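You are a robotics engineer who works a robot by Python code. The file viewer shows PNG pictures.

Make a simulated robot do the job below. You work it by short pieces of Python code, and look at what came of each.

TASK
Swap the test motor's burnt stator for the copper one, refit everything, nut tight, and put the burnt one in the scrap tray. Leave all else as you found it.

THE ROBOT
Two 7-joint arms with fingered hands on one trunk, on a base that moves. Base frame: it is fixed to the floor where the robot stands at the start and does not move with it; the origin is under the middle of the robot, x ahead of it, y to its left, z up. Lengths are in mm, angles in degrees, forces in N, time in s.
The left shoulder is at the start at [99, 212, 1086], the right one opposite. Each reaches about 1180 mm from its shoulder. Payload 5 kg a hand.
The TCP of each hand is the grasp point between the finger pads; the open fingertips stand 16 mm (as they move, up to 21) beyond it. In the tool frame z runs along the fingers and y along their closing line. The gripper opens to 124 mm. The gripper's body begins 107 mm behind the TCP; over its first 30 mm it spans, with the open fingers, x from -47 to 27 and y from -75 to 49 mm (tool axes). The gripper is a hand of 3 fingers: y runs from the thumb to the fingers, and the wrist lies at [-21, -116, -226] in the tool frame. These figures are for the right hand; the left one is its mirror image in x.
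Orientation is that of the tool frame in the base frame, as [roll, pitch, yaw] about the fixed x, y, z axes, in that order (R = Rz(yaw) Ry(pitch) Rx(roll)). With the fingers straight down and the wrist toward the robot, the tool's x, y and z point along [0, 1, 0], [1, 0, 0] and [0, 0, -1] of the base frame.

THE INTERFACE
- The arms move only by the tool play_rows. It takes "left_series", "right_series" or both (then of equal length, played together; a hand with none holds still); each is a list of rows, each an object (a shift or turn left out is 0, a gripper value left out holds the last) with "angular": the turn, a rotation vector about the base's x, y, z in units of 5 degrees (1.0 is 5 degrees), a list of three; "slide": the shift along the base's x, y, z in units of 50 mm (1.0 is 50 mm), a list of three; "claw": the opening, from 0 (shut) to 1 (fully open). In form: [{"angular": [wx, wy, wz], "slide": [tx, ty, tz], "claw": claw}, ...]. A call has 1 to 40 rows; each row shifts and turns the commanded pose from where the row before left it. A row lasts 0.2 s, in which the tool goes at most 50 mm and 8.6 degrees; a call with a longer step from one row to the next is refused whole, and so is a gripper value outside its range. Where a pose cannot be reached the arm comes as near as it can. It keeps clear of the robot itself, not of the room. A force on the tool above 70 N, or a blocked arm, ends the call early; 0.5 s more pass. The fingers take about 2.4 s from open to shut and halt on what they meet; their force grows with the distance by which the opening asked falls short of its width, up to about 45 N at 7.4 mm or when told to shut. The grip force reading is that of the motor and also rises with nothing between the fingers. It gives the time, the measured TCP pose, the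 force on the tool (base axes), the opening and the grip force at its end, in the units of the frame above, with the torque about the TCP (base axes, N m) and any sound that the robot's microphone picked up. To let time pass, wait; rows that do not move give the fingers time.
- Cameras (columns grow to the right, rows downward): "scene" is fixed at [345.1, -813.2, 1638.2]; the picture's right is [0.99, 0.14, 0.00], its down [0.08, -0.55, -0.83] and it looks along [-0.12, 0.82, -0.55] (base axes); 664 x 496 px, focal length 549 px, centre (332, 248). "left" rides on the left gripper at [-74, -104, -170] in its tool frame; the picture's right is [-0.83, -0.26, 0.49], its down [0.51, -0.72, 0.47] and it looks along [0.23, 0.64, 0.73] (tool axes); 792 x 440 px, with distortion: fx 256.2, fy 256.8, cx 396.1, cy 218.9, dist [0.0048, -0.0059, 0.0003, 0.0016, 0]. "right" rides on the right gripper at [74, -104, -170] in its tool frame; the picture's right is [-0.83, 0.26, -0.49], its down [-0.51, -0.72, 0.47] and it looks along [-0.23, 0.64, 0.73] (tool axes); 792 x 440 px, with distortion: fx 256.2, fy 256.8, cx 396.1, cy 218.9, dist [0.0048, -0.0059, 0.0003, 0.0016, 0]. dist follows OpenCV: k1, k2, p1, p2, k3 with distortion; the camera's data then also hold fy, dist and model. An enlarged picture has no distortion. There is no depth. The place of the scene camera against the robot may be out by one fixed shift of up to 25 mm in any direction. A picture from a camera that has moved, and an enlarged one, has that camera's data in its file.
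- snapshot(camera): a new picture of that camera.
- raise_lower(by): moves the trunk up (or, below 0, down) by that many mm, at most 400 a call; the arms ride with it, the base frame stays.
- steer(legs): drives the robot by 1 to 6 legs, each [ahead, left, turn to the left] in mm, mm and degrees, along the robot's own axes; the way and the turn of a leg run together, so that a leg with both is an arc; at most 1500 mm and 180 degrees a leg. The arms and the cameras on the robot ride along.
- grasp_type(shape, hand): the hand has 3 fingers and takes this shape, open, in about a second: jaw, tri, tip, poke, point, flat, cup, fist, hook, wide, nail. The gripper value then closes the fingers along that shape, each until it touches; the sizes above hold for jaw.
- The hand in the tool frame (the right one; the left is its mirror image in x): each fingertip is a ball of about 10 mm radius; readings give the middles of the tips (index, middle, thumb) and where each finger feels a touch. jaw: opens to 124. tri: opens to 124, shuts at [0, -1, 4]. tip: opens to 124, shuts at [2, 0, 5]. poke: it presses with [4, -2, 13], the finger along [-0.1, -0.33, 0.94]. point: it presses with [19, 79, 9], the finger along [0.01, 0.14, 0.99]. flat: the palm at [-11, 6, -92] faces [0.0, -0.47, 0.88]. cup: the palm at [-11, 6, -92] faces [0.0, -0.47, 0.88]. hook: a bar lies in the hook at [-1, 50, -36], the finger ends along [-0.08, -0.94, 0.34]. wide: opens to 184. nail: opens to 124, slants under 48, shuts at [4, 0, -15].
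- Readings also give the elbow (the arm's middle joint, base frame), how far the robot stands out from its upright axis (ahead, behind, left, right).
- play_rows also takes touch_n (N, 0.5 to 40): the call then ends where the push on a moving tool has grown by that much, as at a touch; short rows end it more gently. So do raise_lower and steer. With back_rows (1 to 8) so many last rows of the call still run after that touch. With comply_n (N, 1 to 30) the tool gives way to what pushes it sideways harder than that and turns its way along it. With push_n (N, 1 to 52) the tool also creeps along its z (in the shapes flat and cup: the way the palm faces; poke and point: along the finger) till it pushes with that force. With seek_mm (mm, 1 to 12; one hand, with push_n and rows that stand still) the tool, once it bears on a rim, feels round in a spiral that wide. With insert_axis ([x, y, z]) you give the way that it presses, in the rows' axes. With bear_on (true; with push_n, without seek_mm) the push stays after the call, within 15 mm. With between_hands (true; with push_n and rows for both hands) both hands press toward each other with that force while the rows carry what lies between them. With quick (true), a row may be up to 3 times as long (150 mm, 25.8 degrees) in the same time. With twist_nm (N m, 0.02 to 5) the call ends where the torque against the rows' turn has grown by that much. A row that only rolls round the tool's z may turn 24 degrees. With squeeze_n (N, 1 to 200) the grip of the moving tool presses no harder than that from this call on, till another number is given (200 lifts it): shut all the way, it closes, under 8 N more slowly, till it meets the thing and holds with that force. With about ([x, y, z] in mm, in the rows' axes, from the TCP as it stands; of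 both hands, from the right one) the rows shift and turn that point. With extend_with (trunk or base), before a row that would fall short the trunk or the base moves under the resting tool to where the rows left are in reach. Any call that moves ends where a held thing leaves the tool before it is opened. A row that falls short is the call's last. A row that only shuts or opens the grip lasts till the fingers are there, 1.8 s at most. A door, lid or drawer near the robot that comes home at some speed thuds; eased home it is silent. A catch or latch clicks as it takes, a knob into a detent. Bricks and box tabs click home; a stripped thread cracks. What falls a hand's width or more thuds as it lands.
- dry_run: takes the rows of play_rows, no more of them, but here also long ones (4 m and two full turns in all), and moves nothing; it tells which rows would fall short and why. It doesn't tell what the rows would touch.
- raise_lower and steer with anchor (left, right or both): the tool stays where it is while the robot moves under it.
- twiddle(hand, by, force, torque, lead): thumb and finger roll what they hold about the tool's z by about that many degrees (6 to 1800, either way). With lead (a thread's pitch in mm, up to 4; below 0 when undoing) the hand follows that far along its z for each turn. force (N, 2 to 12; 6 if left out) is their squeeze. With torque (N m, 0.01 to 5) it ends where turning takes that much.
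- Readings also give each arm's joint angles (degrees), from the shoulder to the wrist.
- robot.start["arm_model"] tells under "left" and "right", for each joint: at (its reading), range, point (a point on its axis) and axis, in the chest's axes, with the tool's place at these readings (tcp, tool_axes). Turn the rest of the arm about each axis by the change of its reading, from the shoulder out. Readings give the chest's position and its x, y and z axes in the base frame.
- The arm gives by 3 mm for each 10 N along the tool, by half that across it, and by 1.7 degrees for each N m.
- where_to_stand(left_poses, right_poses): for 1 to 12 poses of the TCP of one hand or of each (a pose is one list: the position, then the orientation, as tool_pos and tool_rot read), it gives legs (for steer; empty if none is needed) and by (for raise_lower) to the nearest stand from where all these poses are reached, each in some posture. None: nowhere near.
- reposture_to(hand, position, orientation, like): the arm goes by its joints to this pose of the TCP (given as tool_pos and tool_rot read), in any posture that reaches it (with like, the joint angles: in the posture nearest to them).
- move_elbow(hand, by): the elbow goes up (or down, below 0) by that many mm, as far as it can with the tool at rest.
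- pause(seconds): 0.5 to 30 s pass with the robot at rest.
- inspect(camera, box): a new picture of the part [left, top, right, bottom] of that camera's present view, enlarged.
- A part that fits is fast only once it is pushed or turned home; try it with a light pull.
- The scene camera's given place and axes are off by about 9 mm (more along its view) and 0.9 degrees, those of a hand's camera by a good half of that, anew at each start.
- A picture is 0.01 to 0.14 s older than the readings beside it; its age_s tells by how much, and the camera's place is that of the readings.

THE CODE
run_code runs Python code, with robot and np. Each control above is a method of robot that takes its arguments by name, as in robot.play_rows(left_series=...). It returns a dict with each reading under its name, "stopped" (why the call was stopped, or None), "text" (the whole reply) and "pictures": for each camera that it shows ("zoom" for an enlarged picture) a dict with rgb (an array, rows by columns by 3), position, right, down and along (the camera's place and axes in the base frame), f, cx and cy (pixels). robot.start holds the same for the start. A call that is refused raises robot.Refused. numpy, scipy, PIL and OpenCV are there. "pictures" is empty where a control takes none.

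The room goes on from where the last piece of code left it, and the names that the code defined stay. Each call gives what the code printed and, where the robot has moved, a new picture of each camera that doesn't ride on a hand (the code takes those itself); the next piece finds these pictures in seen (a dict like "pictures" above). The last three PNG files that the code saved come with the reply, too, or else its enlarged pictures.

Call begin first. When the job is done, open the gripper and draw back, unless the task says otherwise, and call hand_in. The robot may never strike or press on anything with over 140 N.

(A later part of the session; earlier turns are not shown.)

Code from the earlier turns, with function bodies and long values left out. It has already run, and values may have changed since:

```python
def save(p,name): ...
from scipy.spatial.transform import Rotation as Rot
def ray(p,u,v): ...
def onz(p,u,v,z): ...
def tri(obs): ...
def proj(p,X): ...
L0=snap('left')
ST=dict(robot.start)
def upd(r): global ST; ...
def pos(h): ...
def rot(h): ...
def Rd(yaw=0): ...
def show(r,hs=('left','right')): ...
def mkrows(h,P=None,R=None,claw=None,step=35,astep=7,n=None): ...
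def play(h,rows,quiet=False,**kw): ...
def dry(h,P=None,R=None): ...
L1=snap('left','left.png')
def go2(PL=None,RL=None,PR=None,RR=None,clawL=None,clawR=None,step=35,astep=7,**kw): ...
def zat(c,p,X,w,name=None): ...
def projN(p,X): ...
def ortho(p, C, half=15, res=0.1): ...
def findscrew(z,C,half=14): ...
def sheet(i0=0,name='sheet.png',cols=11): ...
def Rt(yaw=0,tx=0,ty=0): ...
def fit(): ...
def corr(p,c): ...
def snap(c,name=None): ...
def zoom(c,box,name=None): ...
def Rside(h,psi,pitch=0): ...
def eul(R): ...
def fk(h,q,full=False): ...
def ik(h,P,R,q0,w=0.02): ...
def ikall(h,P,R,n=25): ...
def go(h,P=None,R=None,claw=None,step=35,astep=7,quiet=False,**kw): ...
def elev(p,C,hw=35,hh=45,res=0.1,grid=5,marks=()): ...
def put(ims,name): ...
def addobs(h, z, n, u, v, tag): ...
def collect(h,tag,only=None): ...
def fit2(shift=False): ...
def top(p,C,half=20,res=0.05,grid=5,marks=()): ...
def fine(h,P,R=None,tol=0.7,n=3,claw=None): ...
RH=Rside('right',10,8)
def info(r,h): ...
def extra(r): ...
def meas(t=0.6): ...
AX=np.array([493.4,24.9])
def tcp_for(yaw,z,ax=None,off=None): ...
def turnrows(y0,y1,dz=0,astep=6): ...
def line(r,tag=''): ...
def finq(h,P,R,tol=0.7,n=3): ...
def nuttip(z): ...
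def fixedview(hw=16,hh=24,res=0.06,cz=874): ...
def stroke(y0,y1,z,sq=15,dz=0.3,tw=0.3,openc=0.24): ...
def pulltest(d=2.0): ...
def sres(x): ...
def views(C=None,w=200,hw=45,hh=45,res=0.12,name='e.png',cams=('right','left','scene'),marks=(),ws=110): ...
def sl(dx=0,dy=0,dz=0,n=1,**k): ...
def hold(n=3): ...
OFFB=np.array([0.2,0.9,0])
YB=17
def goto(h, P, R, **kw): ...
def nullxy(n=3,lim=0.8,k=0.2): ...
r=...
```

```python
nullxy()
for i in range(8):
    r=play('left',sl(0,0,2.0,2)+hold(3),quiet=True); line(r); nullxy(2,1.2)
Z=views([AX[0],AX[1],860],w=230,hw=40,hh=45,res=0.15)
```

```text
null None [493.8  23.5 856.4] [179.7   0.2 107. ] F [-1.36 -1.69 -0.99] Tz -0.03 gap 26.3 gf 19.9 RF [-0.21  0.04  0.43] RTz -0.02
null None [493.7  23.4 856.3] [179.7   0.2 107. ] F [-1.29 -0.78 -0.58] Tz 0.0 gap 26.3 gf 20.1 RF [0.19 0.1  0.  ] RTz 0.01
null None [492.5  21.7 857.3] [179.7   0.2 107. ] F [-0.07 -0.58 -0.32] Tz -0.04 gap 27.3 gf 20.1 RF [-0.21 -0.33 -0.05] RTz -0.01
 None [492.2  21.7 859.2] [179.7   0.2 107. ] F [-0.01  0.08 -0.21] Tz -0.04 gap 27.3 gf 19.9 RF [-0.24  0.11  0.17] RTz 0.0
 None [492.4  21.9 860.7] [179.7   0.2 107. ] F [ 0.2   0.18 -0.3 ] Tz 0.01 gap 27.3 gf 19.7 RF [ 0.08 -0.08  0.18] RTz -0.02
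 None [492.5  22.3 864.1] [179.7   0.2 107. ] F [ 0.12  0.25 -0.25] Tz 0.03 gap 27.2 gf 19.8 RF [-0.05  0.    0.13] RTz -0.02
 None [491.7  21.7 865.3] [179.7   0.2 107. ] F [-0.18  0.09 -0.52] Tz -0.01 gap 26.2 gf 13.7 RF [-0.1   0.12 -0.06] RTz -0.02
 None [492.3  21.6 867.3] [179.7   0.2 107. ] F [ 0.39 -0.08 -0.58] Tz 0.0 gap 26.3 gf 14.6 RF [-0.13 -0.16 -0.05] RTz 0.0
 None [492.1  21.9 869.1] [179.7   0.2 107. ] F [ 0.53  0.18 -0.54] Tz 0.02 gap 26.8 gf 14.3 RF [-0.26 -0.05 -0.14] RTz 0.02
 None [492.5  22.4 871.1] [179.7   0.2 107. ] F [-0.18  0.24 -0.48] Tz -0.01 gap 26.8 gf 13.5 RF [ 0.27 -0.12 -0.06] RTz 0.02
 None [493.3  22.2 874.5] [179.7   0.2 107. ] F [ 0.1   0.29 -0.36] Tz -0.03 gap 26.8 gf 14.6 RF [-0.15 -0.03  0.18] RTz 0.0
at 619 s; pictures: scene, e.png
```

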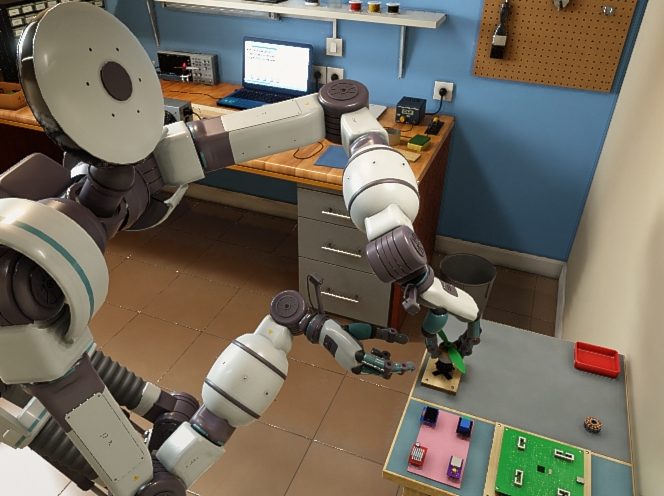

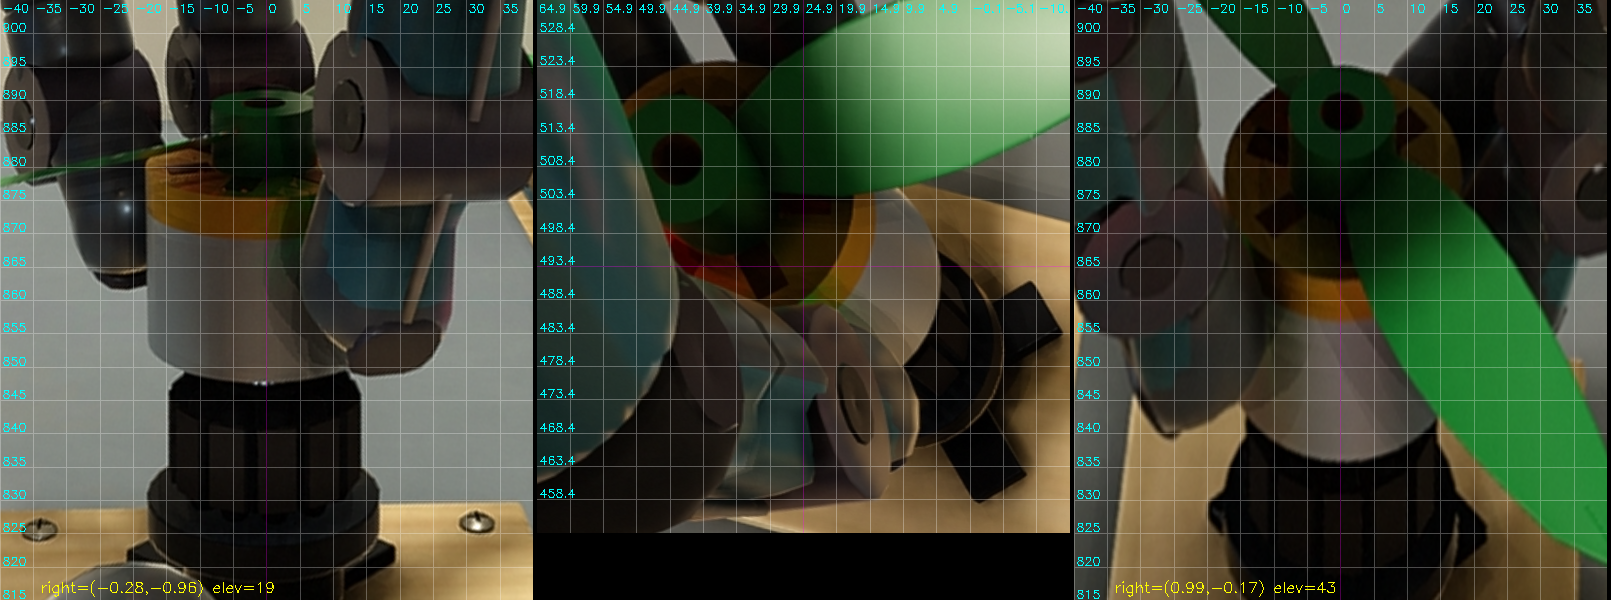

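```python
def smooth(h,P,R=None,vmax=10,amax=3):
    d=np.array(P,float)-pos(h)
    w=np.zeros(3) if R is None else np.degrees((R*rot(h).inv()).as_rotvec())
    n=int(min(40,max(4,np.ceil(1.57*max(np.linalg.norm(d)/vmax,np.linalg.norm(w)/amax)))))
    s=np.diff(0.5-0.5*np.cos(np.linspace(0,np.pi,n+1)))
    return [{'slide':list(map(float,d*k/50)),'angular':list(map(float,w*k/5))} for k in s]
def sgo(h,P,R=None,vmax=10,amax=3,**kw):
    rows=smooth(h,P,R,vmax,amax)
    t=robot.dry_run(**{h+'_series':rows})['text']
    if 'every row is in reach' not in t: raise RuntimeError(t)
    r=play(h,rows,quiet=True,**kw)
    if r['stopped']: print('STOPPED',r['stopped'])
    return r
r=sgo('left',pos('left')+[0,0,38],vmax=4); line(r)
Z=views([AX[0],AX[1],880],w=230,hw=40,hh=55,res=0.15,name='e0.png')
BELL=np.array([625,30.])
r=sgo('left',[BELL[0],BELL[1],905]); line(r)
r=sgo('left',[BELL[0],BELL[1],832]); line(r)
r=play('left',sl(0,0,-18,18),touch_n=2,quiet=True); line(r); info(r,'left')
r=meas(); line(r)
Z=views([BELL[0],BELL[1],820],w=170,hw=40,hh=35,res=0.15)
```

```text
None [491.5  21.6 912.7] [179.7   0.2 107. ] F [-0.7  0.4 -0.5] Tz -0.02 gap 26.7 gf 14.3 RF [ 0.5 -0.1  0.5] RTz 0.01
 None [624.7  31.5 902.6] [179.8   0.2 107. ] F [ 0.  -0.3 -1.4] Tz -0.01 gap 26.2 gf 15.7 RF [0.2 0.5 0.4] RTz -0.03
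 None [624.4  29.4 834.2] [179.7   0.2 107. ] F [ 1.3 -0.3 -0.1] Tz -0.02 gap 26.9 gf 13.9 RF [-0.2  0.6 -0.2] RTz -0.01
 stopped in row 17 (left hand): the force on the tool changed by as much as was asked; the commanded pose now lies on the row's line, as far along as the tool got [625.1  29.6 819.8] [179.7   0.2 107. ] F [-0.3  1.6 -0.5] Tz 0.01 gap 25.5 gf 17.5 RF [ 0.6  0.9 -0.8] RTz -0.04
left tips [[-12.0, 21.7, 4.6], [12.0, 23.6, 3.7], [1.5, -22.4, 2.8]] touch [[-7.9, 17.0, 5.1], [9.5, 17.0, 3.2], [-0.1, -14.9, 3.1]] meanF None sound []
 None [625.1  29.6 819.7] [179.7   0.2 107. ] F [ 0.39 -0.2   0.58] Tz 0.01 gap 25.5 gf 17.2 RF [-0.34 -0.04 -0.12] RTz 0.01
at 634 s; pictures: scene, e0.png, e.png
```

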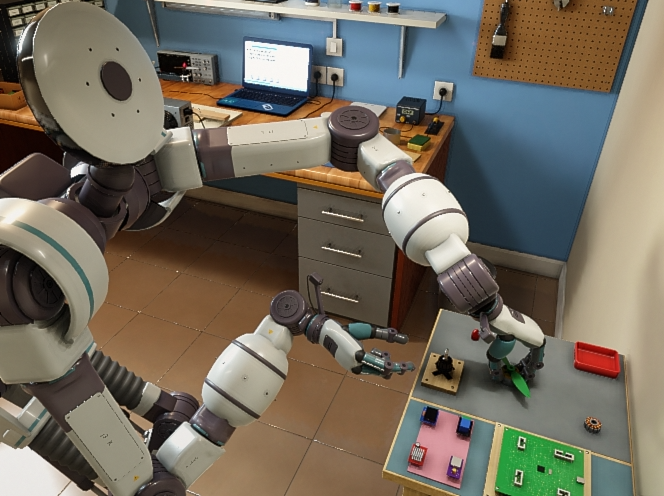

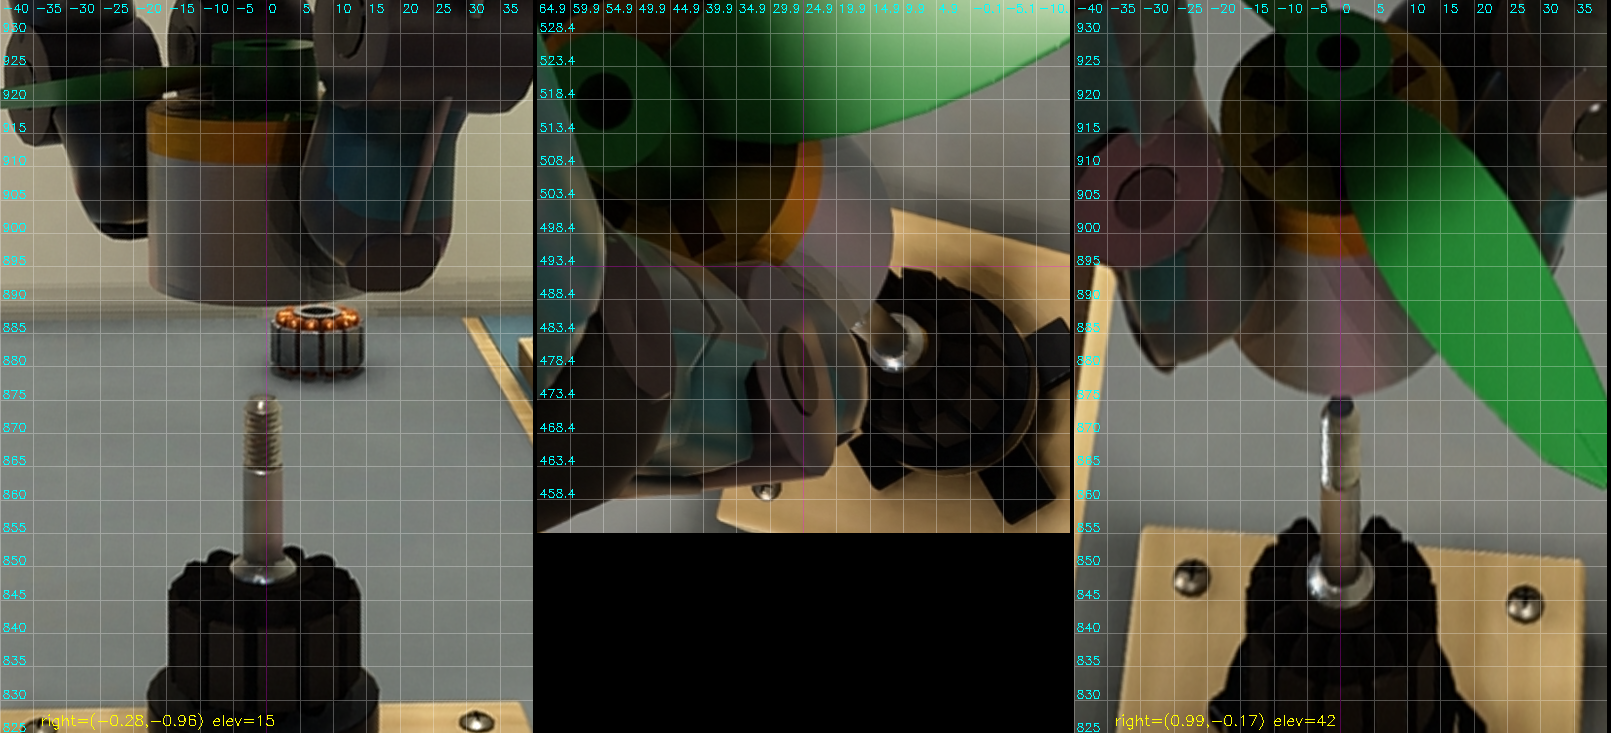

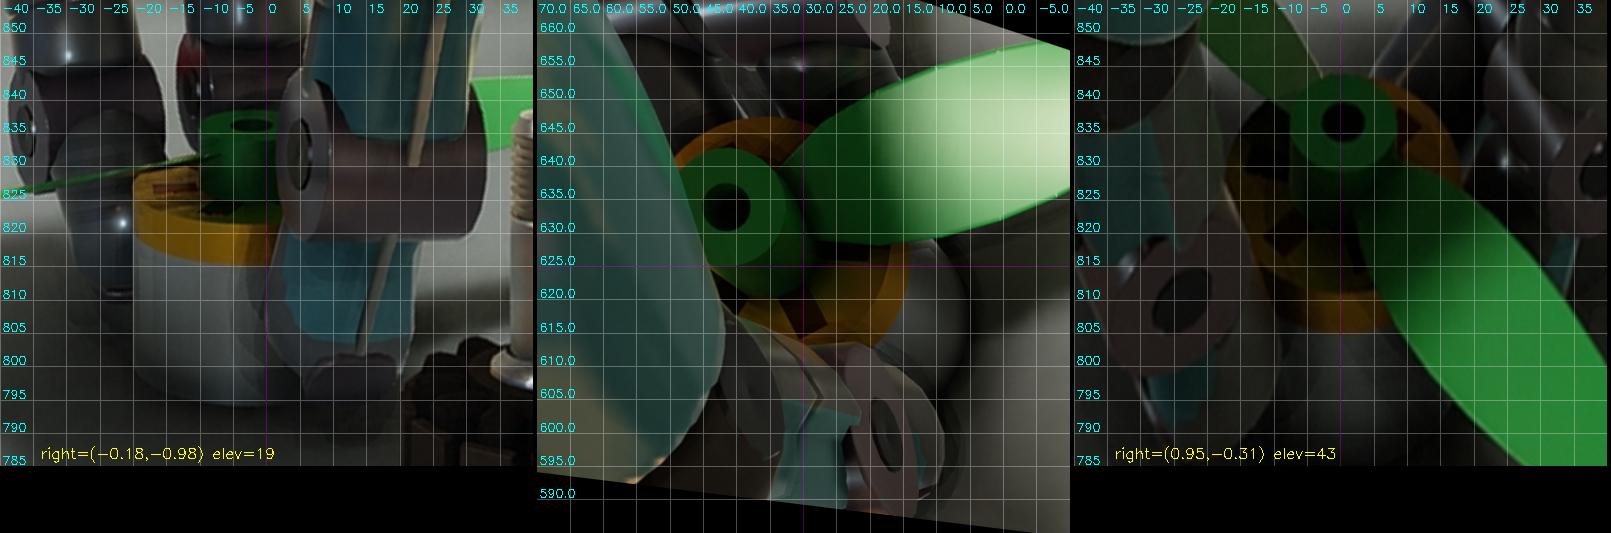

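```python
r=play('left',[{'claw':0.24},{'claw':0.28},{'claw':0.33},{'claw':0.38},{'claw':0.43},{},{}],quiet=True); line(r)
r=play('left',sl(0,0,70,10),quiet=True); line(r)
if r['stopped']: r=go('left',[pos('left')[0],pos('left')[1],890],step=8)
r=meas()
Z=views([BELL[0],BELL[1]+1,825],w=170,hw=30,hh=30,res=0.11,name='e0.png')
r=sgo('left',[530,95,915],Rd(0),vmax=20,amax=6); r=meas()
Z=views([AX[0],AX[1],845],w=150,hw=30,hh=35,res=0.11)
```

```text
None [625.1  29.6 819.5] [179.7   0.2 107. ] F [ 0.02 -0.17  0.24] Tz 0.01 gap 51.9 gf 0.1 RF [ 0.06 -0.15 -0.02] RTz -0.01
 None [626.2  28.4 889.5] [179.7   0.2 107. ] F [-0.8  0.2  0.6] Tz -0.02 gap 52.1 gf 0.1 RF [0.7 0.7 0.8] RTz 0.03
at 643 s; pictures: scene, e0.png, e.png
```

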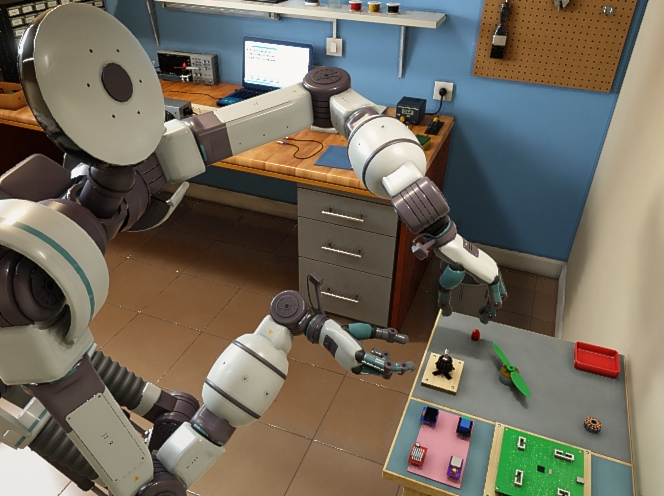

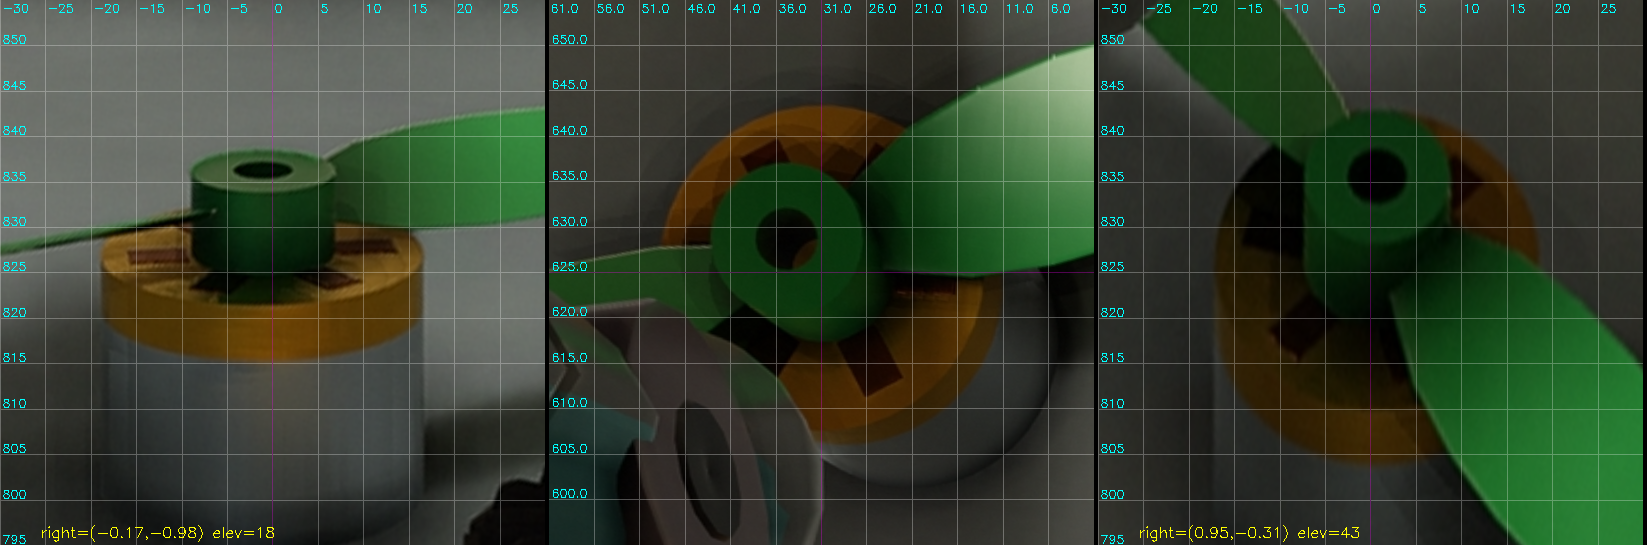

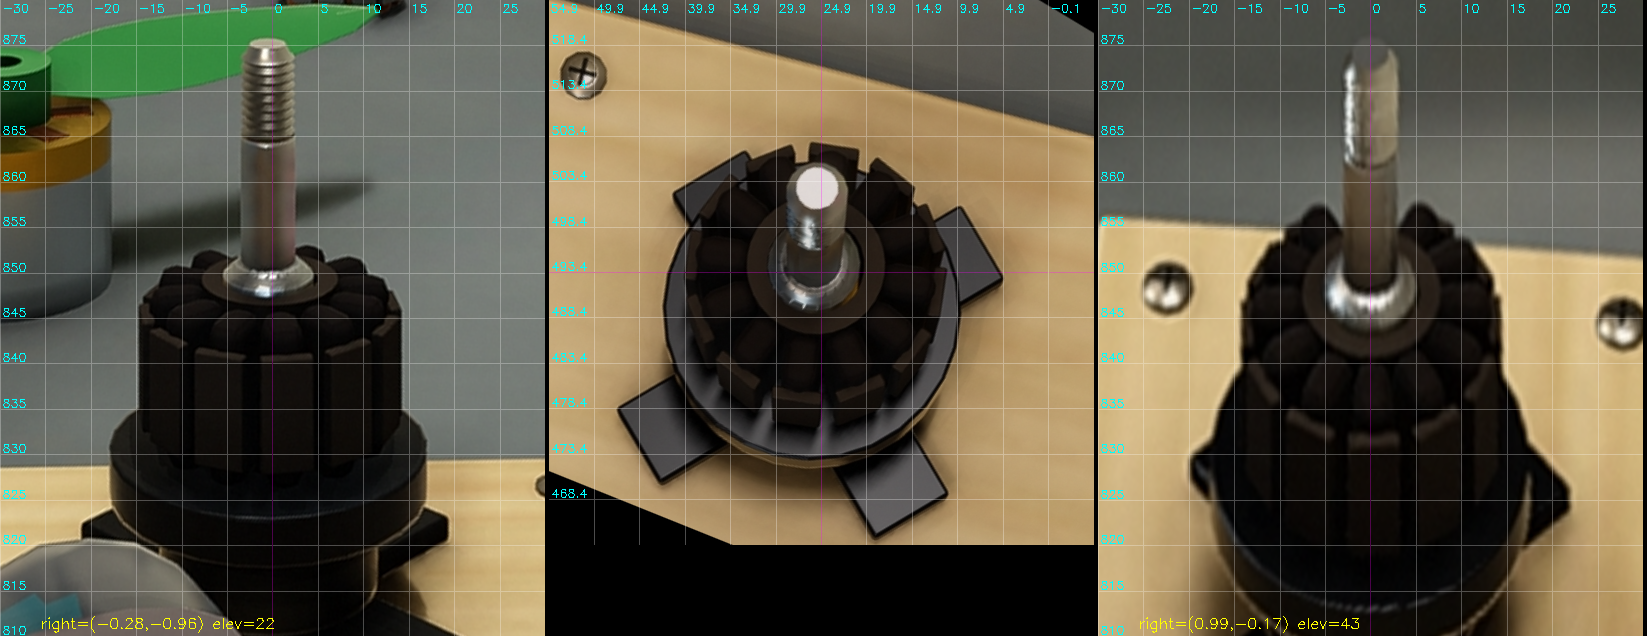

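```python
OFFS=np.array([0.2,1.3,0]); YS=-8; AX=np.array([493.3,24.6])
play('left',[{'claw':0.37},{}],quiet=True)
r=goto('left',tcp_for(YS,897,off=OFFS),Rd(YS)); line(r)
r=play('left',sl(0,0,846-pos('left')[2],14),touch_n=2.5,quiet=True); line(r)
r=meas(); line(r); print(tcp_for(YS,846,off=OFFS))
if not r['stopped'] and abs(pos('left')[2]-846)<2:
    r=play('left',[{'claw':0.0}]+hold(4),squeeze_n=7,quiet=True); line(r); info(r,'left')
    r=play('left',[{'claw':0.0}]+hold(4),squeeze_n=15,quiet=True); line(r); info(r,'left')
    nullxy(k=0.15)
    for i in range(3):
        r=play('left',sl(0,0,2.0,2)+hold(3),quiet=True); line(r); nullxy(2,1.2,k=0.15)
Z=views([AX[0],AX[1],850],w=200,hw=35,hh=35,res=0.13)
```

```text
None [492.1  23.8 896.7] [-179.9   -0.2   81.7] F [0.07 0.31 0.1 ] Tz 0.01 gap 46.4 gf 0.1 RF [ 0.04 -0.17 -0.17] RTz 0.01
 None [491.1  24.3 846.9] [-179.9   -0.2   81.7] F [0.4 0.6 0.1] Tz -0.01 gap 46.4 gf 0.0 RF [ 0.   0.3 -0.5] RTz 0.01
 None [490.9  24.4 846.4] [-179.9   -0.2   81.7] F [ 0.25 -0.03  0.07] Tz 0.0 gap 46.4 gf 0.0 RF [0.2  0.12 0.14] RTz -0.02
[491.98  24.58 846.  ]
 None [491.6  23.9 846.4] [-179.9   -0.2   81.7] F [ 0.85 -0.41 -0.01] Tz 0.02 gap 21.0 gf 4.9 RF [-0.06  0.22  0.09] RTz 0.02
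left tips [[-12.1, 18.8, 4.3], [11.8, 22.1, 5.1], [0.2, -21.0, 2.2]] touch [[-7.3, 13.7, 4.5], [8.2, 14.7, 4.9], [1.7, -12.7, 3.1]] meanF [0.85, -0.41, -0.01] sound []
 None [491.4  23.8 847. ] [-179.9   -0.2   81.7] F [ 0.98 -0.97  0.16] Tz 0.0 gap 20.8 gf 10.2 RF [0.16 0.24 0.1 ] RTz -0.01
left tips [[-12.5, 18.2, 5.0], [12.8, 20.3, 5.3], [0.7, -20.1, 3.1]] touch [[-7.7, 14.1, 4.9], [8.1, 14.7, 6.0], [1.5, -11.3, 3.3]] meanF [0.98, -0.97, 0.16] sound []
null None [491.4  24.1 847.2] [-179.9   -0.2   81.7] F [ 0.76 -2.16 -0.17] Tz 0.04 gap 19.2 gf 15.5 RF [-0.11 -0.26  0.21] RTz -0.01
null None [491.6  24.2 847.3] [-179.9   -0.2   81.7] F [ 0.43 -0.97  0.42] Tz 0.02 gap 18.6 gf 10.4 RF [-0.25 -0.29 -0.02] RTz -0.01
null None [492.7  24.3 845.8] [-179.9   -0.2   81.7] F [-0.66 -0.16  0.11] Tz 0.01 gap 18.6 gf 10.4 RF [-0.28 -0.18  0.08] RTz -0.01
 None [491.7  25.  848. ] [-179.9   -0.2   81.7] F [-1.57 -0.69 -0.93] Tz -0.01 gap 19.5 gf 10.3 RF [0.41 0.21 0.14] RTz 0.03
null None [491.8  25.  848.1] [-179.9   -0.2   81.7] F [-1.55 -0.93 -0.69] Tz -0.01 gap 19.5 gf 10.1 RF [-0.01  0.15 -0.19] RTz 0.01
null None [491.5  24.6 848. ] [-179.9   -0.2   81.7] F [-1.02 -0.72 -0.68] Tz 0.04 gap 19.2 gf 10.6 RF [-0.24  0.07 -0.12] RTz 0.03
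 None [491.8  24.7 852. ] [-179.9   -0.2   81.7] F [-0.66 -0.19 -0.39] Tz 0.01 gap 19.1 gf 10.3 RF [-0.1   0.14  0.35] RTz -0.01
 None [490.9  24.5 853.1] [-179.9   -0.2   81.7] F [ 0.79 -0.25 -0.48] Tz -0.01 gap 19.1 gf 10.2 RF [ 0.16  0.3  -0.31] RTz -0.01
at 663 s; pictures: scene, e.png
```

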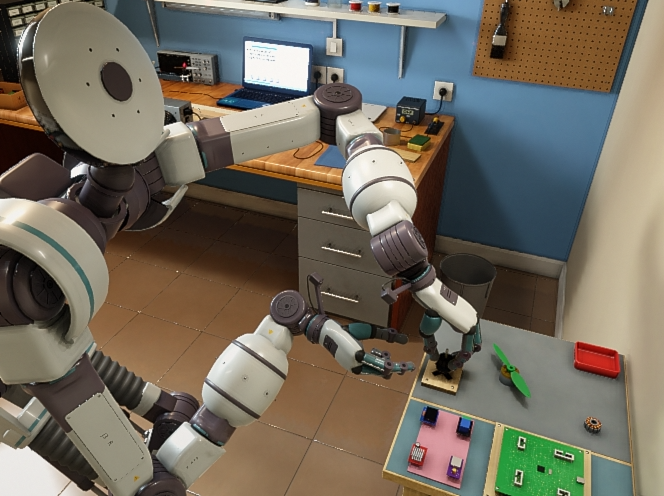

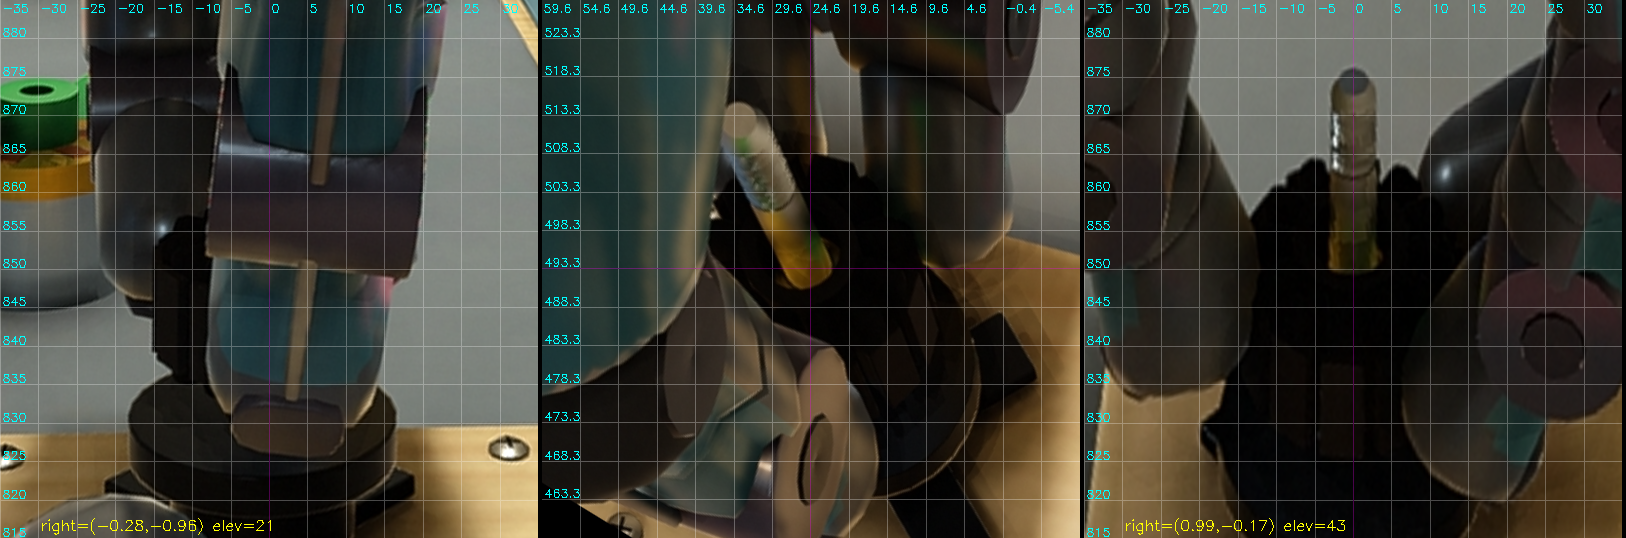

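```python
for i in range(4):
    r=play('left',sl(0,0,4.0,3)+hold(3),quiet=True); line(r); nullxy(2,1.2,k=0.15)
r=play('left',sl(0,0,40,10),touch_n=3,quiet=True); line(r); info(r,'left')
Z=views([AX[0],AX[1],865],w=200,hw=35,hh=50,res=0.13,name='e0.png')
TRAY=np.array([819,105.])
r=sgo('left',[650,90,915],Rd(-14),vmax=18); line(r)
dry('left',[TRAY[0],TRAY[1],880],Rd(-14)); dry('left',[TRAY[0],TRAY[1],818],Rd(-14))
```

```text
None [492.   24.1 856. ] [-179.9   -0.2   81.7] F [ 0.13  0.29 -0.55] Tz -0.02 gap 18.9 gf 10.0 RF [-0.06 -0.28  0.24] RTz 0.02
 None [492.6  23.7 859.5] [-179.9   -0.2   81.7] F [-0.01  0.13 -0.49] Tz -0.01 gap 18.9 gf 10.8 RF [ 0.22 -0.01  0.15] RTz -0.01
 None [492.2  24.3 864.5] [-179.9   -0.2   81.7] F [ 0.08  0.1  -0.32] Tz -0.03 gap 18.9 gf 10.0 RF [-0.11  0.01 -0.12] RTz -0.02
 None [491.6  23.5 868. ] [-179.9   -0.2   81.7] F [-0.14  0.1  -0.62] Tz 0.04 gap 18.9 gf 9.8 RF [ 0.1   0.13 -0.1 ] RTz 0.0
 None [492.6  23.  912. ] [179.9  -0.2  81.6] F [ 0.5 -0.3  2.1] Tz 0.0 gap 19.4 gf 10.4 RF [ 1.8 -0.2  1.8] RTz -0.03
left tips [[-11.4, 17.9, 5.5], [13.8, 21.3, 4.7], [-0.3, -19.2, 2.9]] touch [[-6.7, 13.6, 5.3], [7.9, 14.0, 5.5], [0.6, -11.5, 3.3]] meanF None sound []
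 None [650.1  90.3 912.5] [-180.     0.    76.5] F [0.4 0.  0. ] Tz -0.01 gap 19.4 gf 10.4 RF [-0.6  0.7 -0.4] RTz -0.02
every row is in reach
left fingertips at the last pose, as now bent (base frame): [[832.0, 90.0, 874.0], [841.0, 113.0, 874.0], [799.0, 111.0, 876.0]]
every row is in reach
left fingertips at the last pose, as now bent (base frame): [[832.0, 90.0, 812.0], [841.0, 114.0, 812.0], [798.0, 111.0, 814.0]]
at 674 s; pictures: scene, e0.png
```

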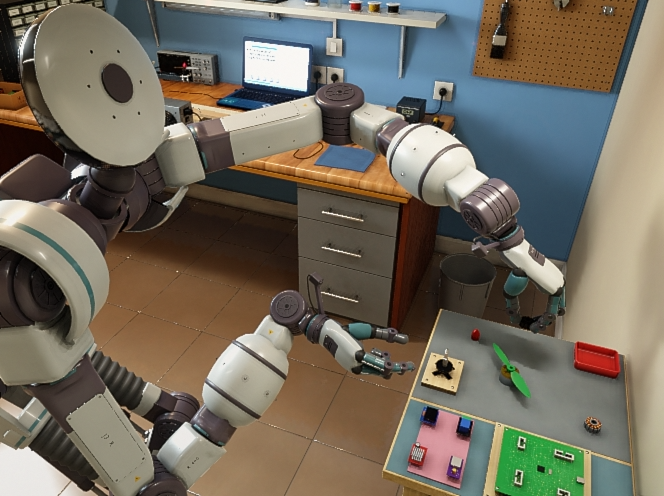

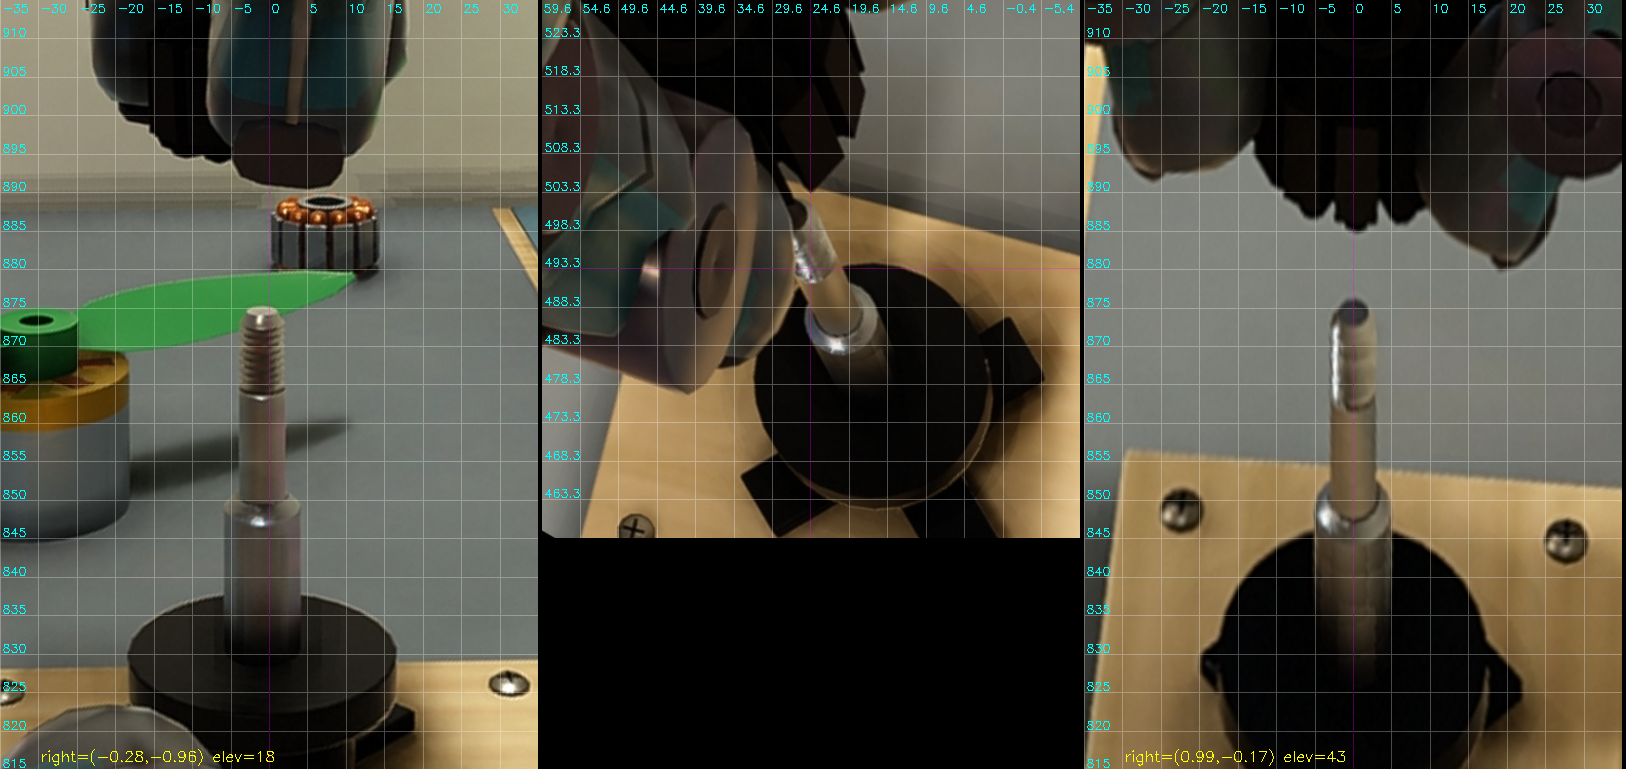

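```python
r=sgo('left',[770,150,900],Rd(-14),vmax=15); r=meas(); line(r); print(r['left_joint angles'])
L7=snap('left','left.png')
ZT2=zat('left',L7,[825,100,810],170)
put([top(ZT2,[825,100,800],70,0.2,10),top(ZT2,[825,100,820],70,0.2,10)],'o2.png')
S=snap('scene'); z=zat('scene',S,[780,150,950],200)
put([elev(z,pos('left')+[0,0,50],110,110,0.35,10)],'e.png')
```

```text
None [768.9 151.1 899.4] [-180.    -0.2   75.8] F [ 0.19  0.16 -0.5 ] Tz -0.01 gap 19.4 gf 10.7 RF [-0.36 -0.16  0.33] RTz -0.02
[128.2, 25.1, -99.4, 54.6, 85.9, -50.3, 19.1]
at 678 s; pictures: scene, left.png, o2.png, e.png
```

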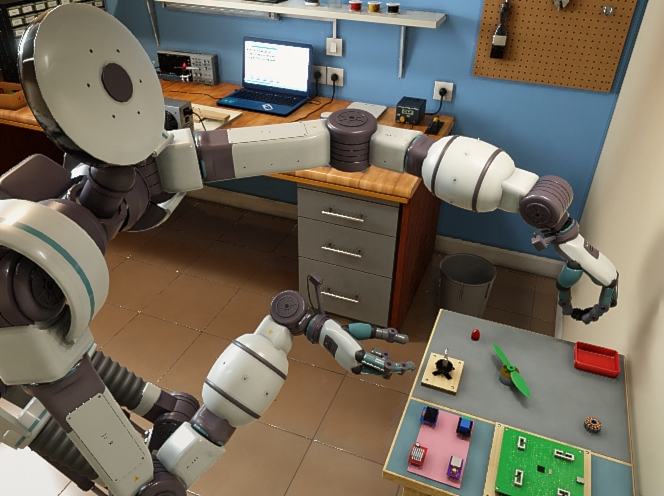

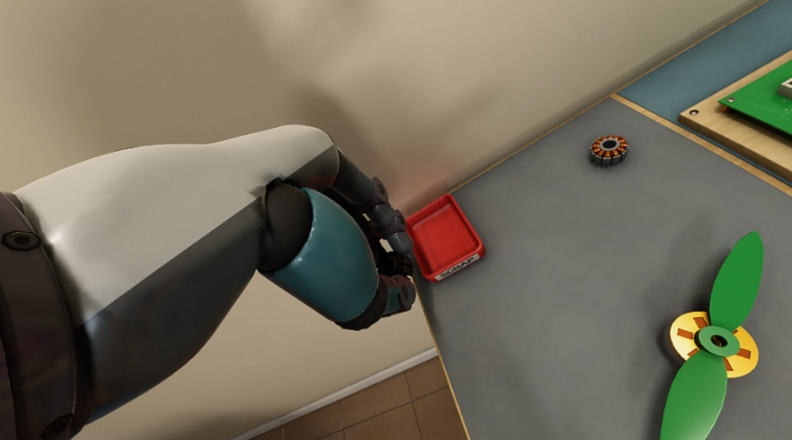

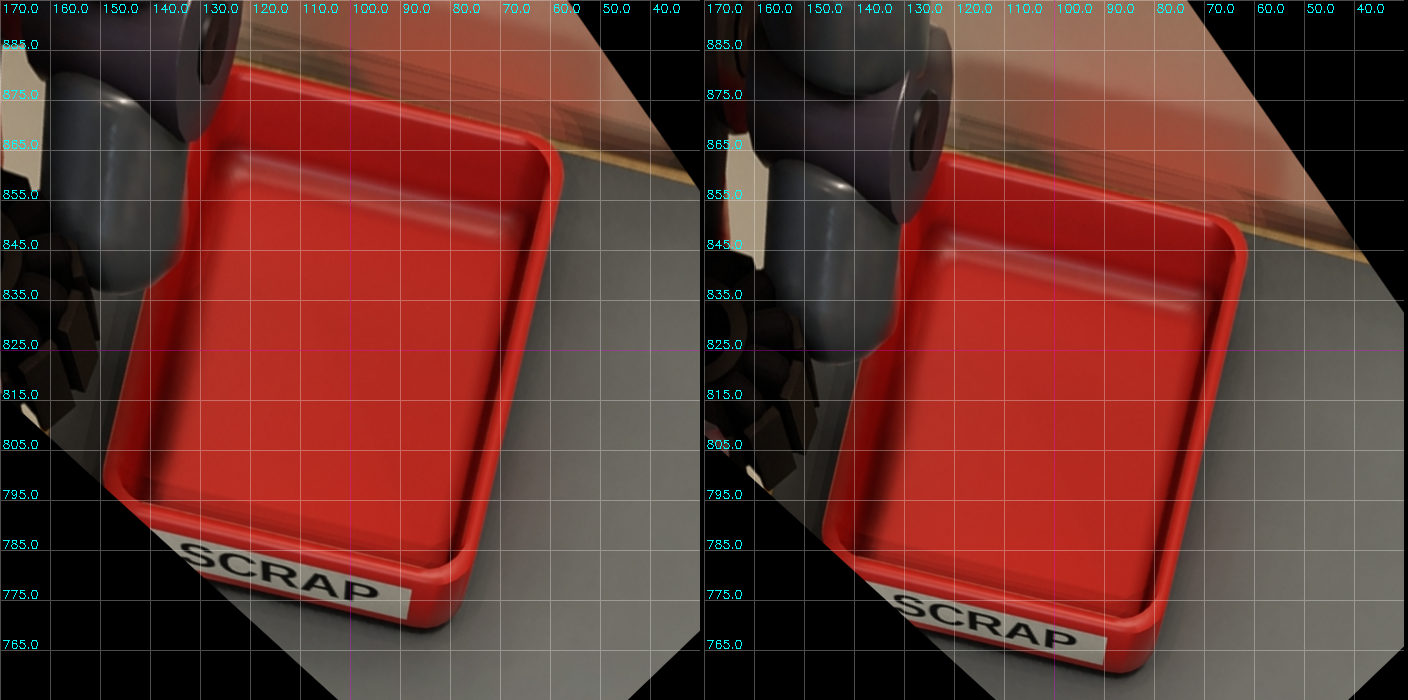

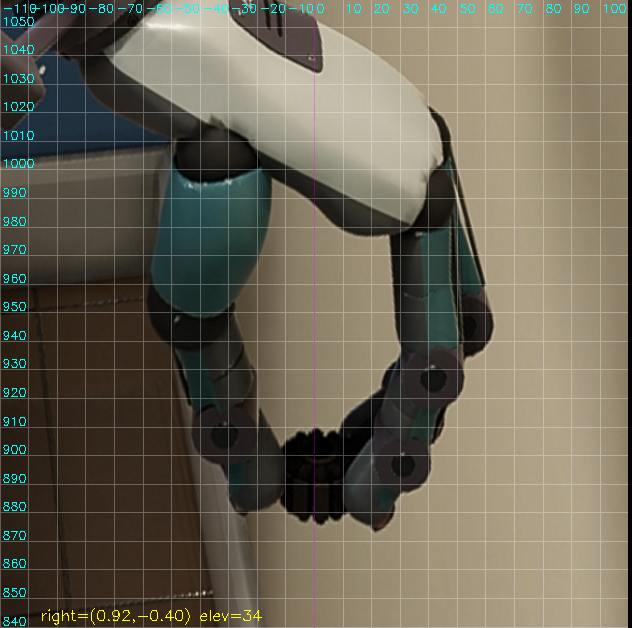

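```python
nW=np.array([np.cos(np.radians(-14.2)),np.sin(np.radians(-14.2)),0])
z=zoom('left',[330,330,460,402],'z1.png')
L0c=corr(L0,'left');L1c=corr(L1,'left')
for p,pts in ((L7,[(438,357),(260,438)]),(L0c,[(499,295),(283,339)])):
    for u,v in pts: X=onz(p,u,v,0); print(X,X@nW)
print('tray centre',np.array([817.5,104.5,0])@nW,'bench edge',np.array([866,55,0])@nW)
Z1=z
```

```text
[945.98 413.2    0.  ] 815.7204264539669
[1183.7  1367.97    0.  ] 811.9572161652331
[904.04 237.47   0.  ] 818.1662780937962
[1231.57 1553.59    0.  ] 812.8344242594862
tray centre 766.8869517149411 bench edge 826.0477667858561
at 678 s; pictures: z1.png
```

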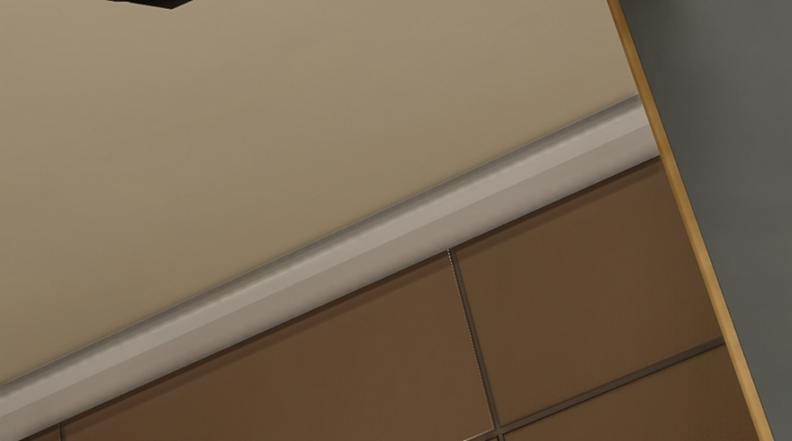

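```python
tW=np.array([-nW[1],nW[0],0])
RT=Rot.from_rotvec(-np.radians(6)*tW)*Rd(-14); print(RT.apply([0,0,1]))
PT=np.array([817.5,104.5,0])-4*nW
r=sgo('left',PT-15*nW+[0,0,880],RT,vmax=12); line(r)
r=go('left',PT+[0,0,860],RT,step=4,touch_n=3,quiet=True); line(r)
if not r['stopped']:
    r=play('left',sl(0,0,821-pos('left')[2],20),touch_n=2.5,quiet=True); line(r); info(r,'left')
r=meas(); line(r)
S=snap('scene'); z=zat('scene',S,[815,105,850],120,'z1.png')
p=snap('left'); z=zat('left',p,[815,105,810],200,'z2.png')
```

```text
[ 0.1  -0.03 -0.99]
 None [799.8 109.6 881.6] [174.1   0.5  75.8] F [ 0.1  0.5 -0.9] Tz -0.01 gap 19.4 gf 10.8 RF [ 0.5 -0.6  0.1] RTz 0.0
 None [813.1 103.4 859.1] [174.3   0.   75.9] F [ 0.7 -0.9 -1.1] Tz 0.0 gap 19.4 gf 10.8 RF [ 0.2 -0.3 -0.1] RTz -0.01
 stopped in row 20 (left hand): the force on the tool changed by as much as was asked; the commanded pose now lies on the row's line, as far along as the tool got [813.3 104.6 822.4] [174.3   0.   75.9] F [ 0.6  0.1 -0.1] Tz 0.0 gap 19.9 gf 12.8 RF [-0.5 -0.1 -0.8] RTz 0.04
left tips [[-12.4, 17.5, 5.0], [12.0, 20.4, 4.3], [-0.3, -19.2, 2.9]] touch [[-7.0, 14.5, 5.8], [8.6, 14.8, 4.6], [1.4, -11.9, 4.1]] meanF None sound []
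 None [813.4 104.6 822.4] [174.3   0.   75.9] F [ 0.32 -0.21  0.36] Tz 0.01 gap 19.9 gf 11.0 RF [ 0.22 -0.2   0.16] RTz 0.02
at 687 s; pictures: scene, z1.png, z2.png
```

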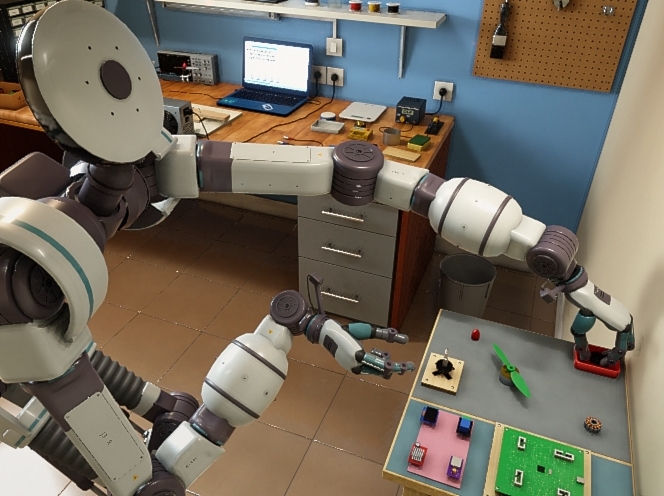

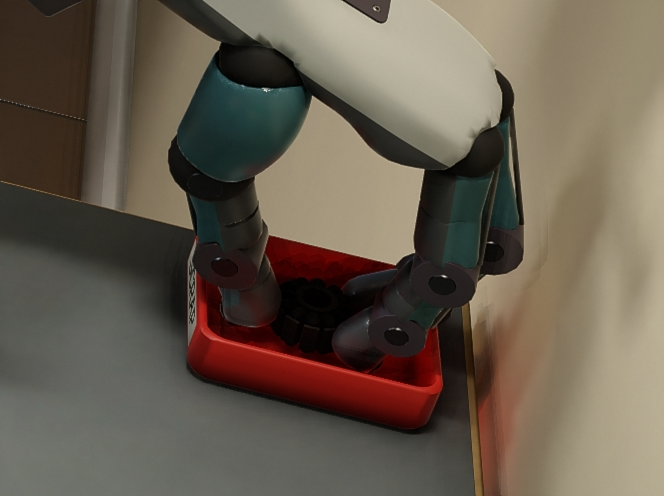

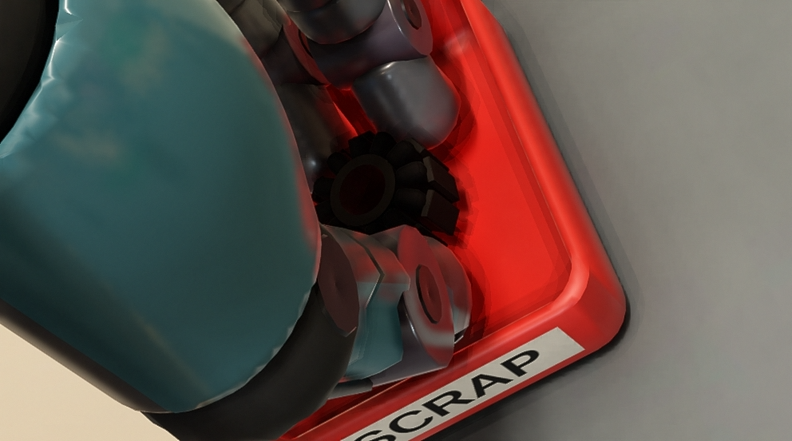

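```python
r=play('left',sl(0,0,1.0)+[{'claw':0.19},{'claw':0.22},{'claw':0.25},{'claw':0.27},{},{},{}],quiet=True); line(r); info(r,'left'); extra(r)
for i in range(3):
    if pos('left')[2]>865: break
    r=play('left',sl(-3,0.7,50,10),quiet=True); line(r)
r=sgo('left',[770,140,900],Rd(-14),vmax=15); r=meas()
p=snap('left'); z=zat('left',p,[815,105,810],170,'z2.png')
```

```text
None [812.7 103.6 825. ] [174.1   0.   75.8] F [ 0.14 -0.12  1.34] Tz 0.05 gap 31.3 gf 0.2 RF [0.28 0.09 0.04] RTz 0.0
left tips [[-12.7, 25.9, 5.8], [13.0, 24.7, 4.4], [-0.1, -27.3, 4.1]] touch [None, [13.1, 38.1, 7.3], [0.6, -41.5, -0.5]] meanF [0.14, -0.12, 1.34] sound []
   > left joints allow a turn about the tool's z of: [30.0, -70.0]
   > stops so far: 1
 None [809.6 105.9 873.8] [174.2   0.   75.9] F [-0.3 -0.6  0. ] Tz 0.0 gap 32.2 gf 0.1 RF [-0.7 -1.1  1. ] RTz 0.01
at 695 s; pictures: scene, z2.png
```

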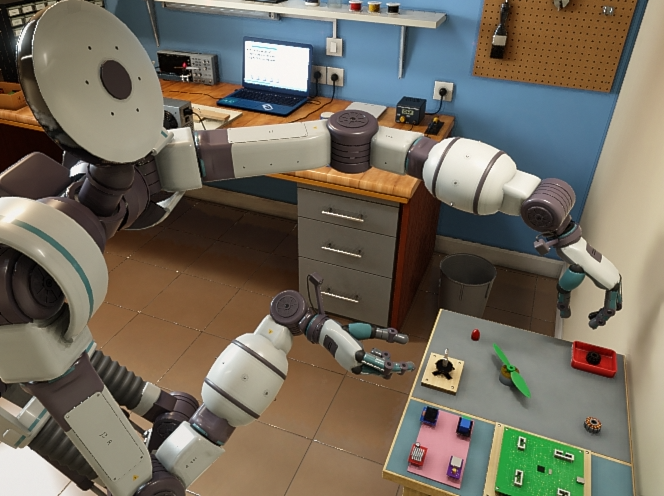

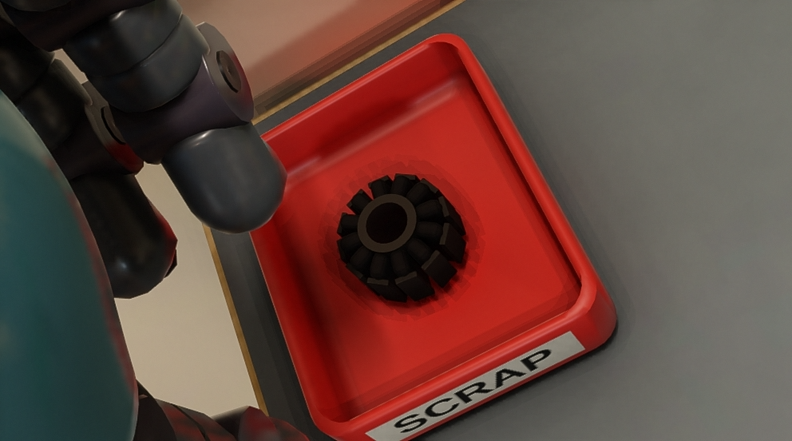

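```python
CS=np.array([763.3,-70.3])
r=sgo('left',[735,0,890],Rd(-40),vmax=15); play('left',[{'claw':0.35}]+hold(3),quiet=True)
for y in (-58,-88): print(y); dry('left',tcp_for(y,860,CS,OFFS),Rd(y)); dry('left',tcp_for(y,816,CS,OFFS),Rd(y))
Z=views([CS[0],CS[1],818],w=110,hw=22,hh=22,res=0.08,ws=80)
```

```text
-58
left hand would fall short: row 3 (row 3: the arm is stretched; short by 5.0 mm and 1.0 degrees; the last pose is in reach with the trunk moved by -50.0 mm; with extend_with the robot looks for a place from which the rows are in reach)
left fingertips at the last pose, as now bent (base frame): [[768.0, -103.0, 855.0], [789.0, -91.0, 855.0], [745.0, -43.0, 856.0]]
left hand would fall short: row 4 (row 4: the arm is stretched; short by 8.0 mm and 1.0 degrees; the last pose is in reach with the trunk moved by -50.0 mm; with extend_with the robot looks for a place from which the rows are in reach)
left fingertips at the last pose, as now bent (base frame): [[769.0, -104.0, 812.0], [789.0, -92.0, 812.0], [745.0, -43.0, 812.0]]
-88
left hand would fall short: row 5, 6, 7 (row 5: the arm is stretched; short by 11.0 mm and 6.0 degrees; no clear posture reaches the last pose from here; it does with the base 100.0 mm ahead and 0.0 to the left and the trunk moved by -150.0; with extend_with the robot looks for a place from which the rows are in reach)
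left fingertips at the last pose, as now bent (base frame): [[752.0, -102.0, 856.0], [776.0, -102.0, 856.0], [761.0, -37.0, 857.0]]
left hand would fall short: row 4, 5, 6, 7 (row 4: the arm is stretched; short by 5.0 mm and 2.0 degrees; no clear posture reaches the last pose from here; it does with the base 100.0 mm ahead and 0.0 to the left and the trunk moved by -150.0; with extend_with the robot looks for a place from which the rows are in reach)
left fingertips at the last pose, as now bent (base frame): [[752.0, -102.0, 812.0], [776.0, -102.0, 812.0], [761.0, -37.0, 812.0]]
at 700 s; pictures: scene, e.png
```

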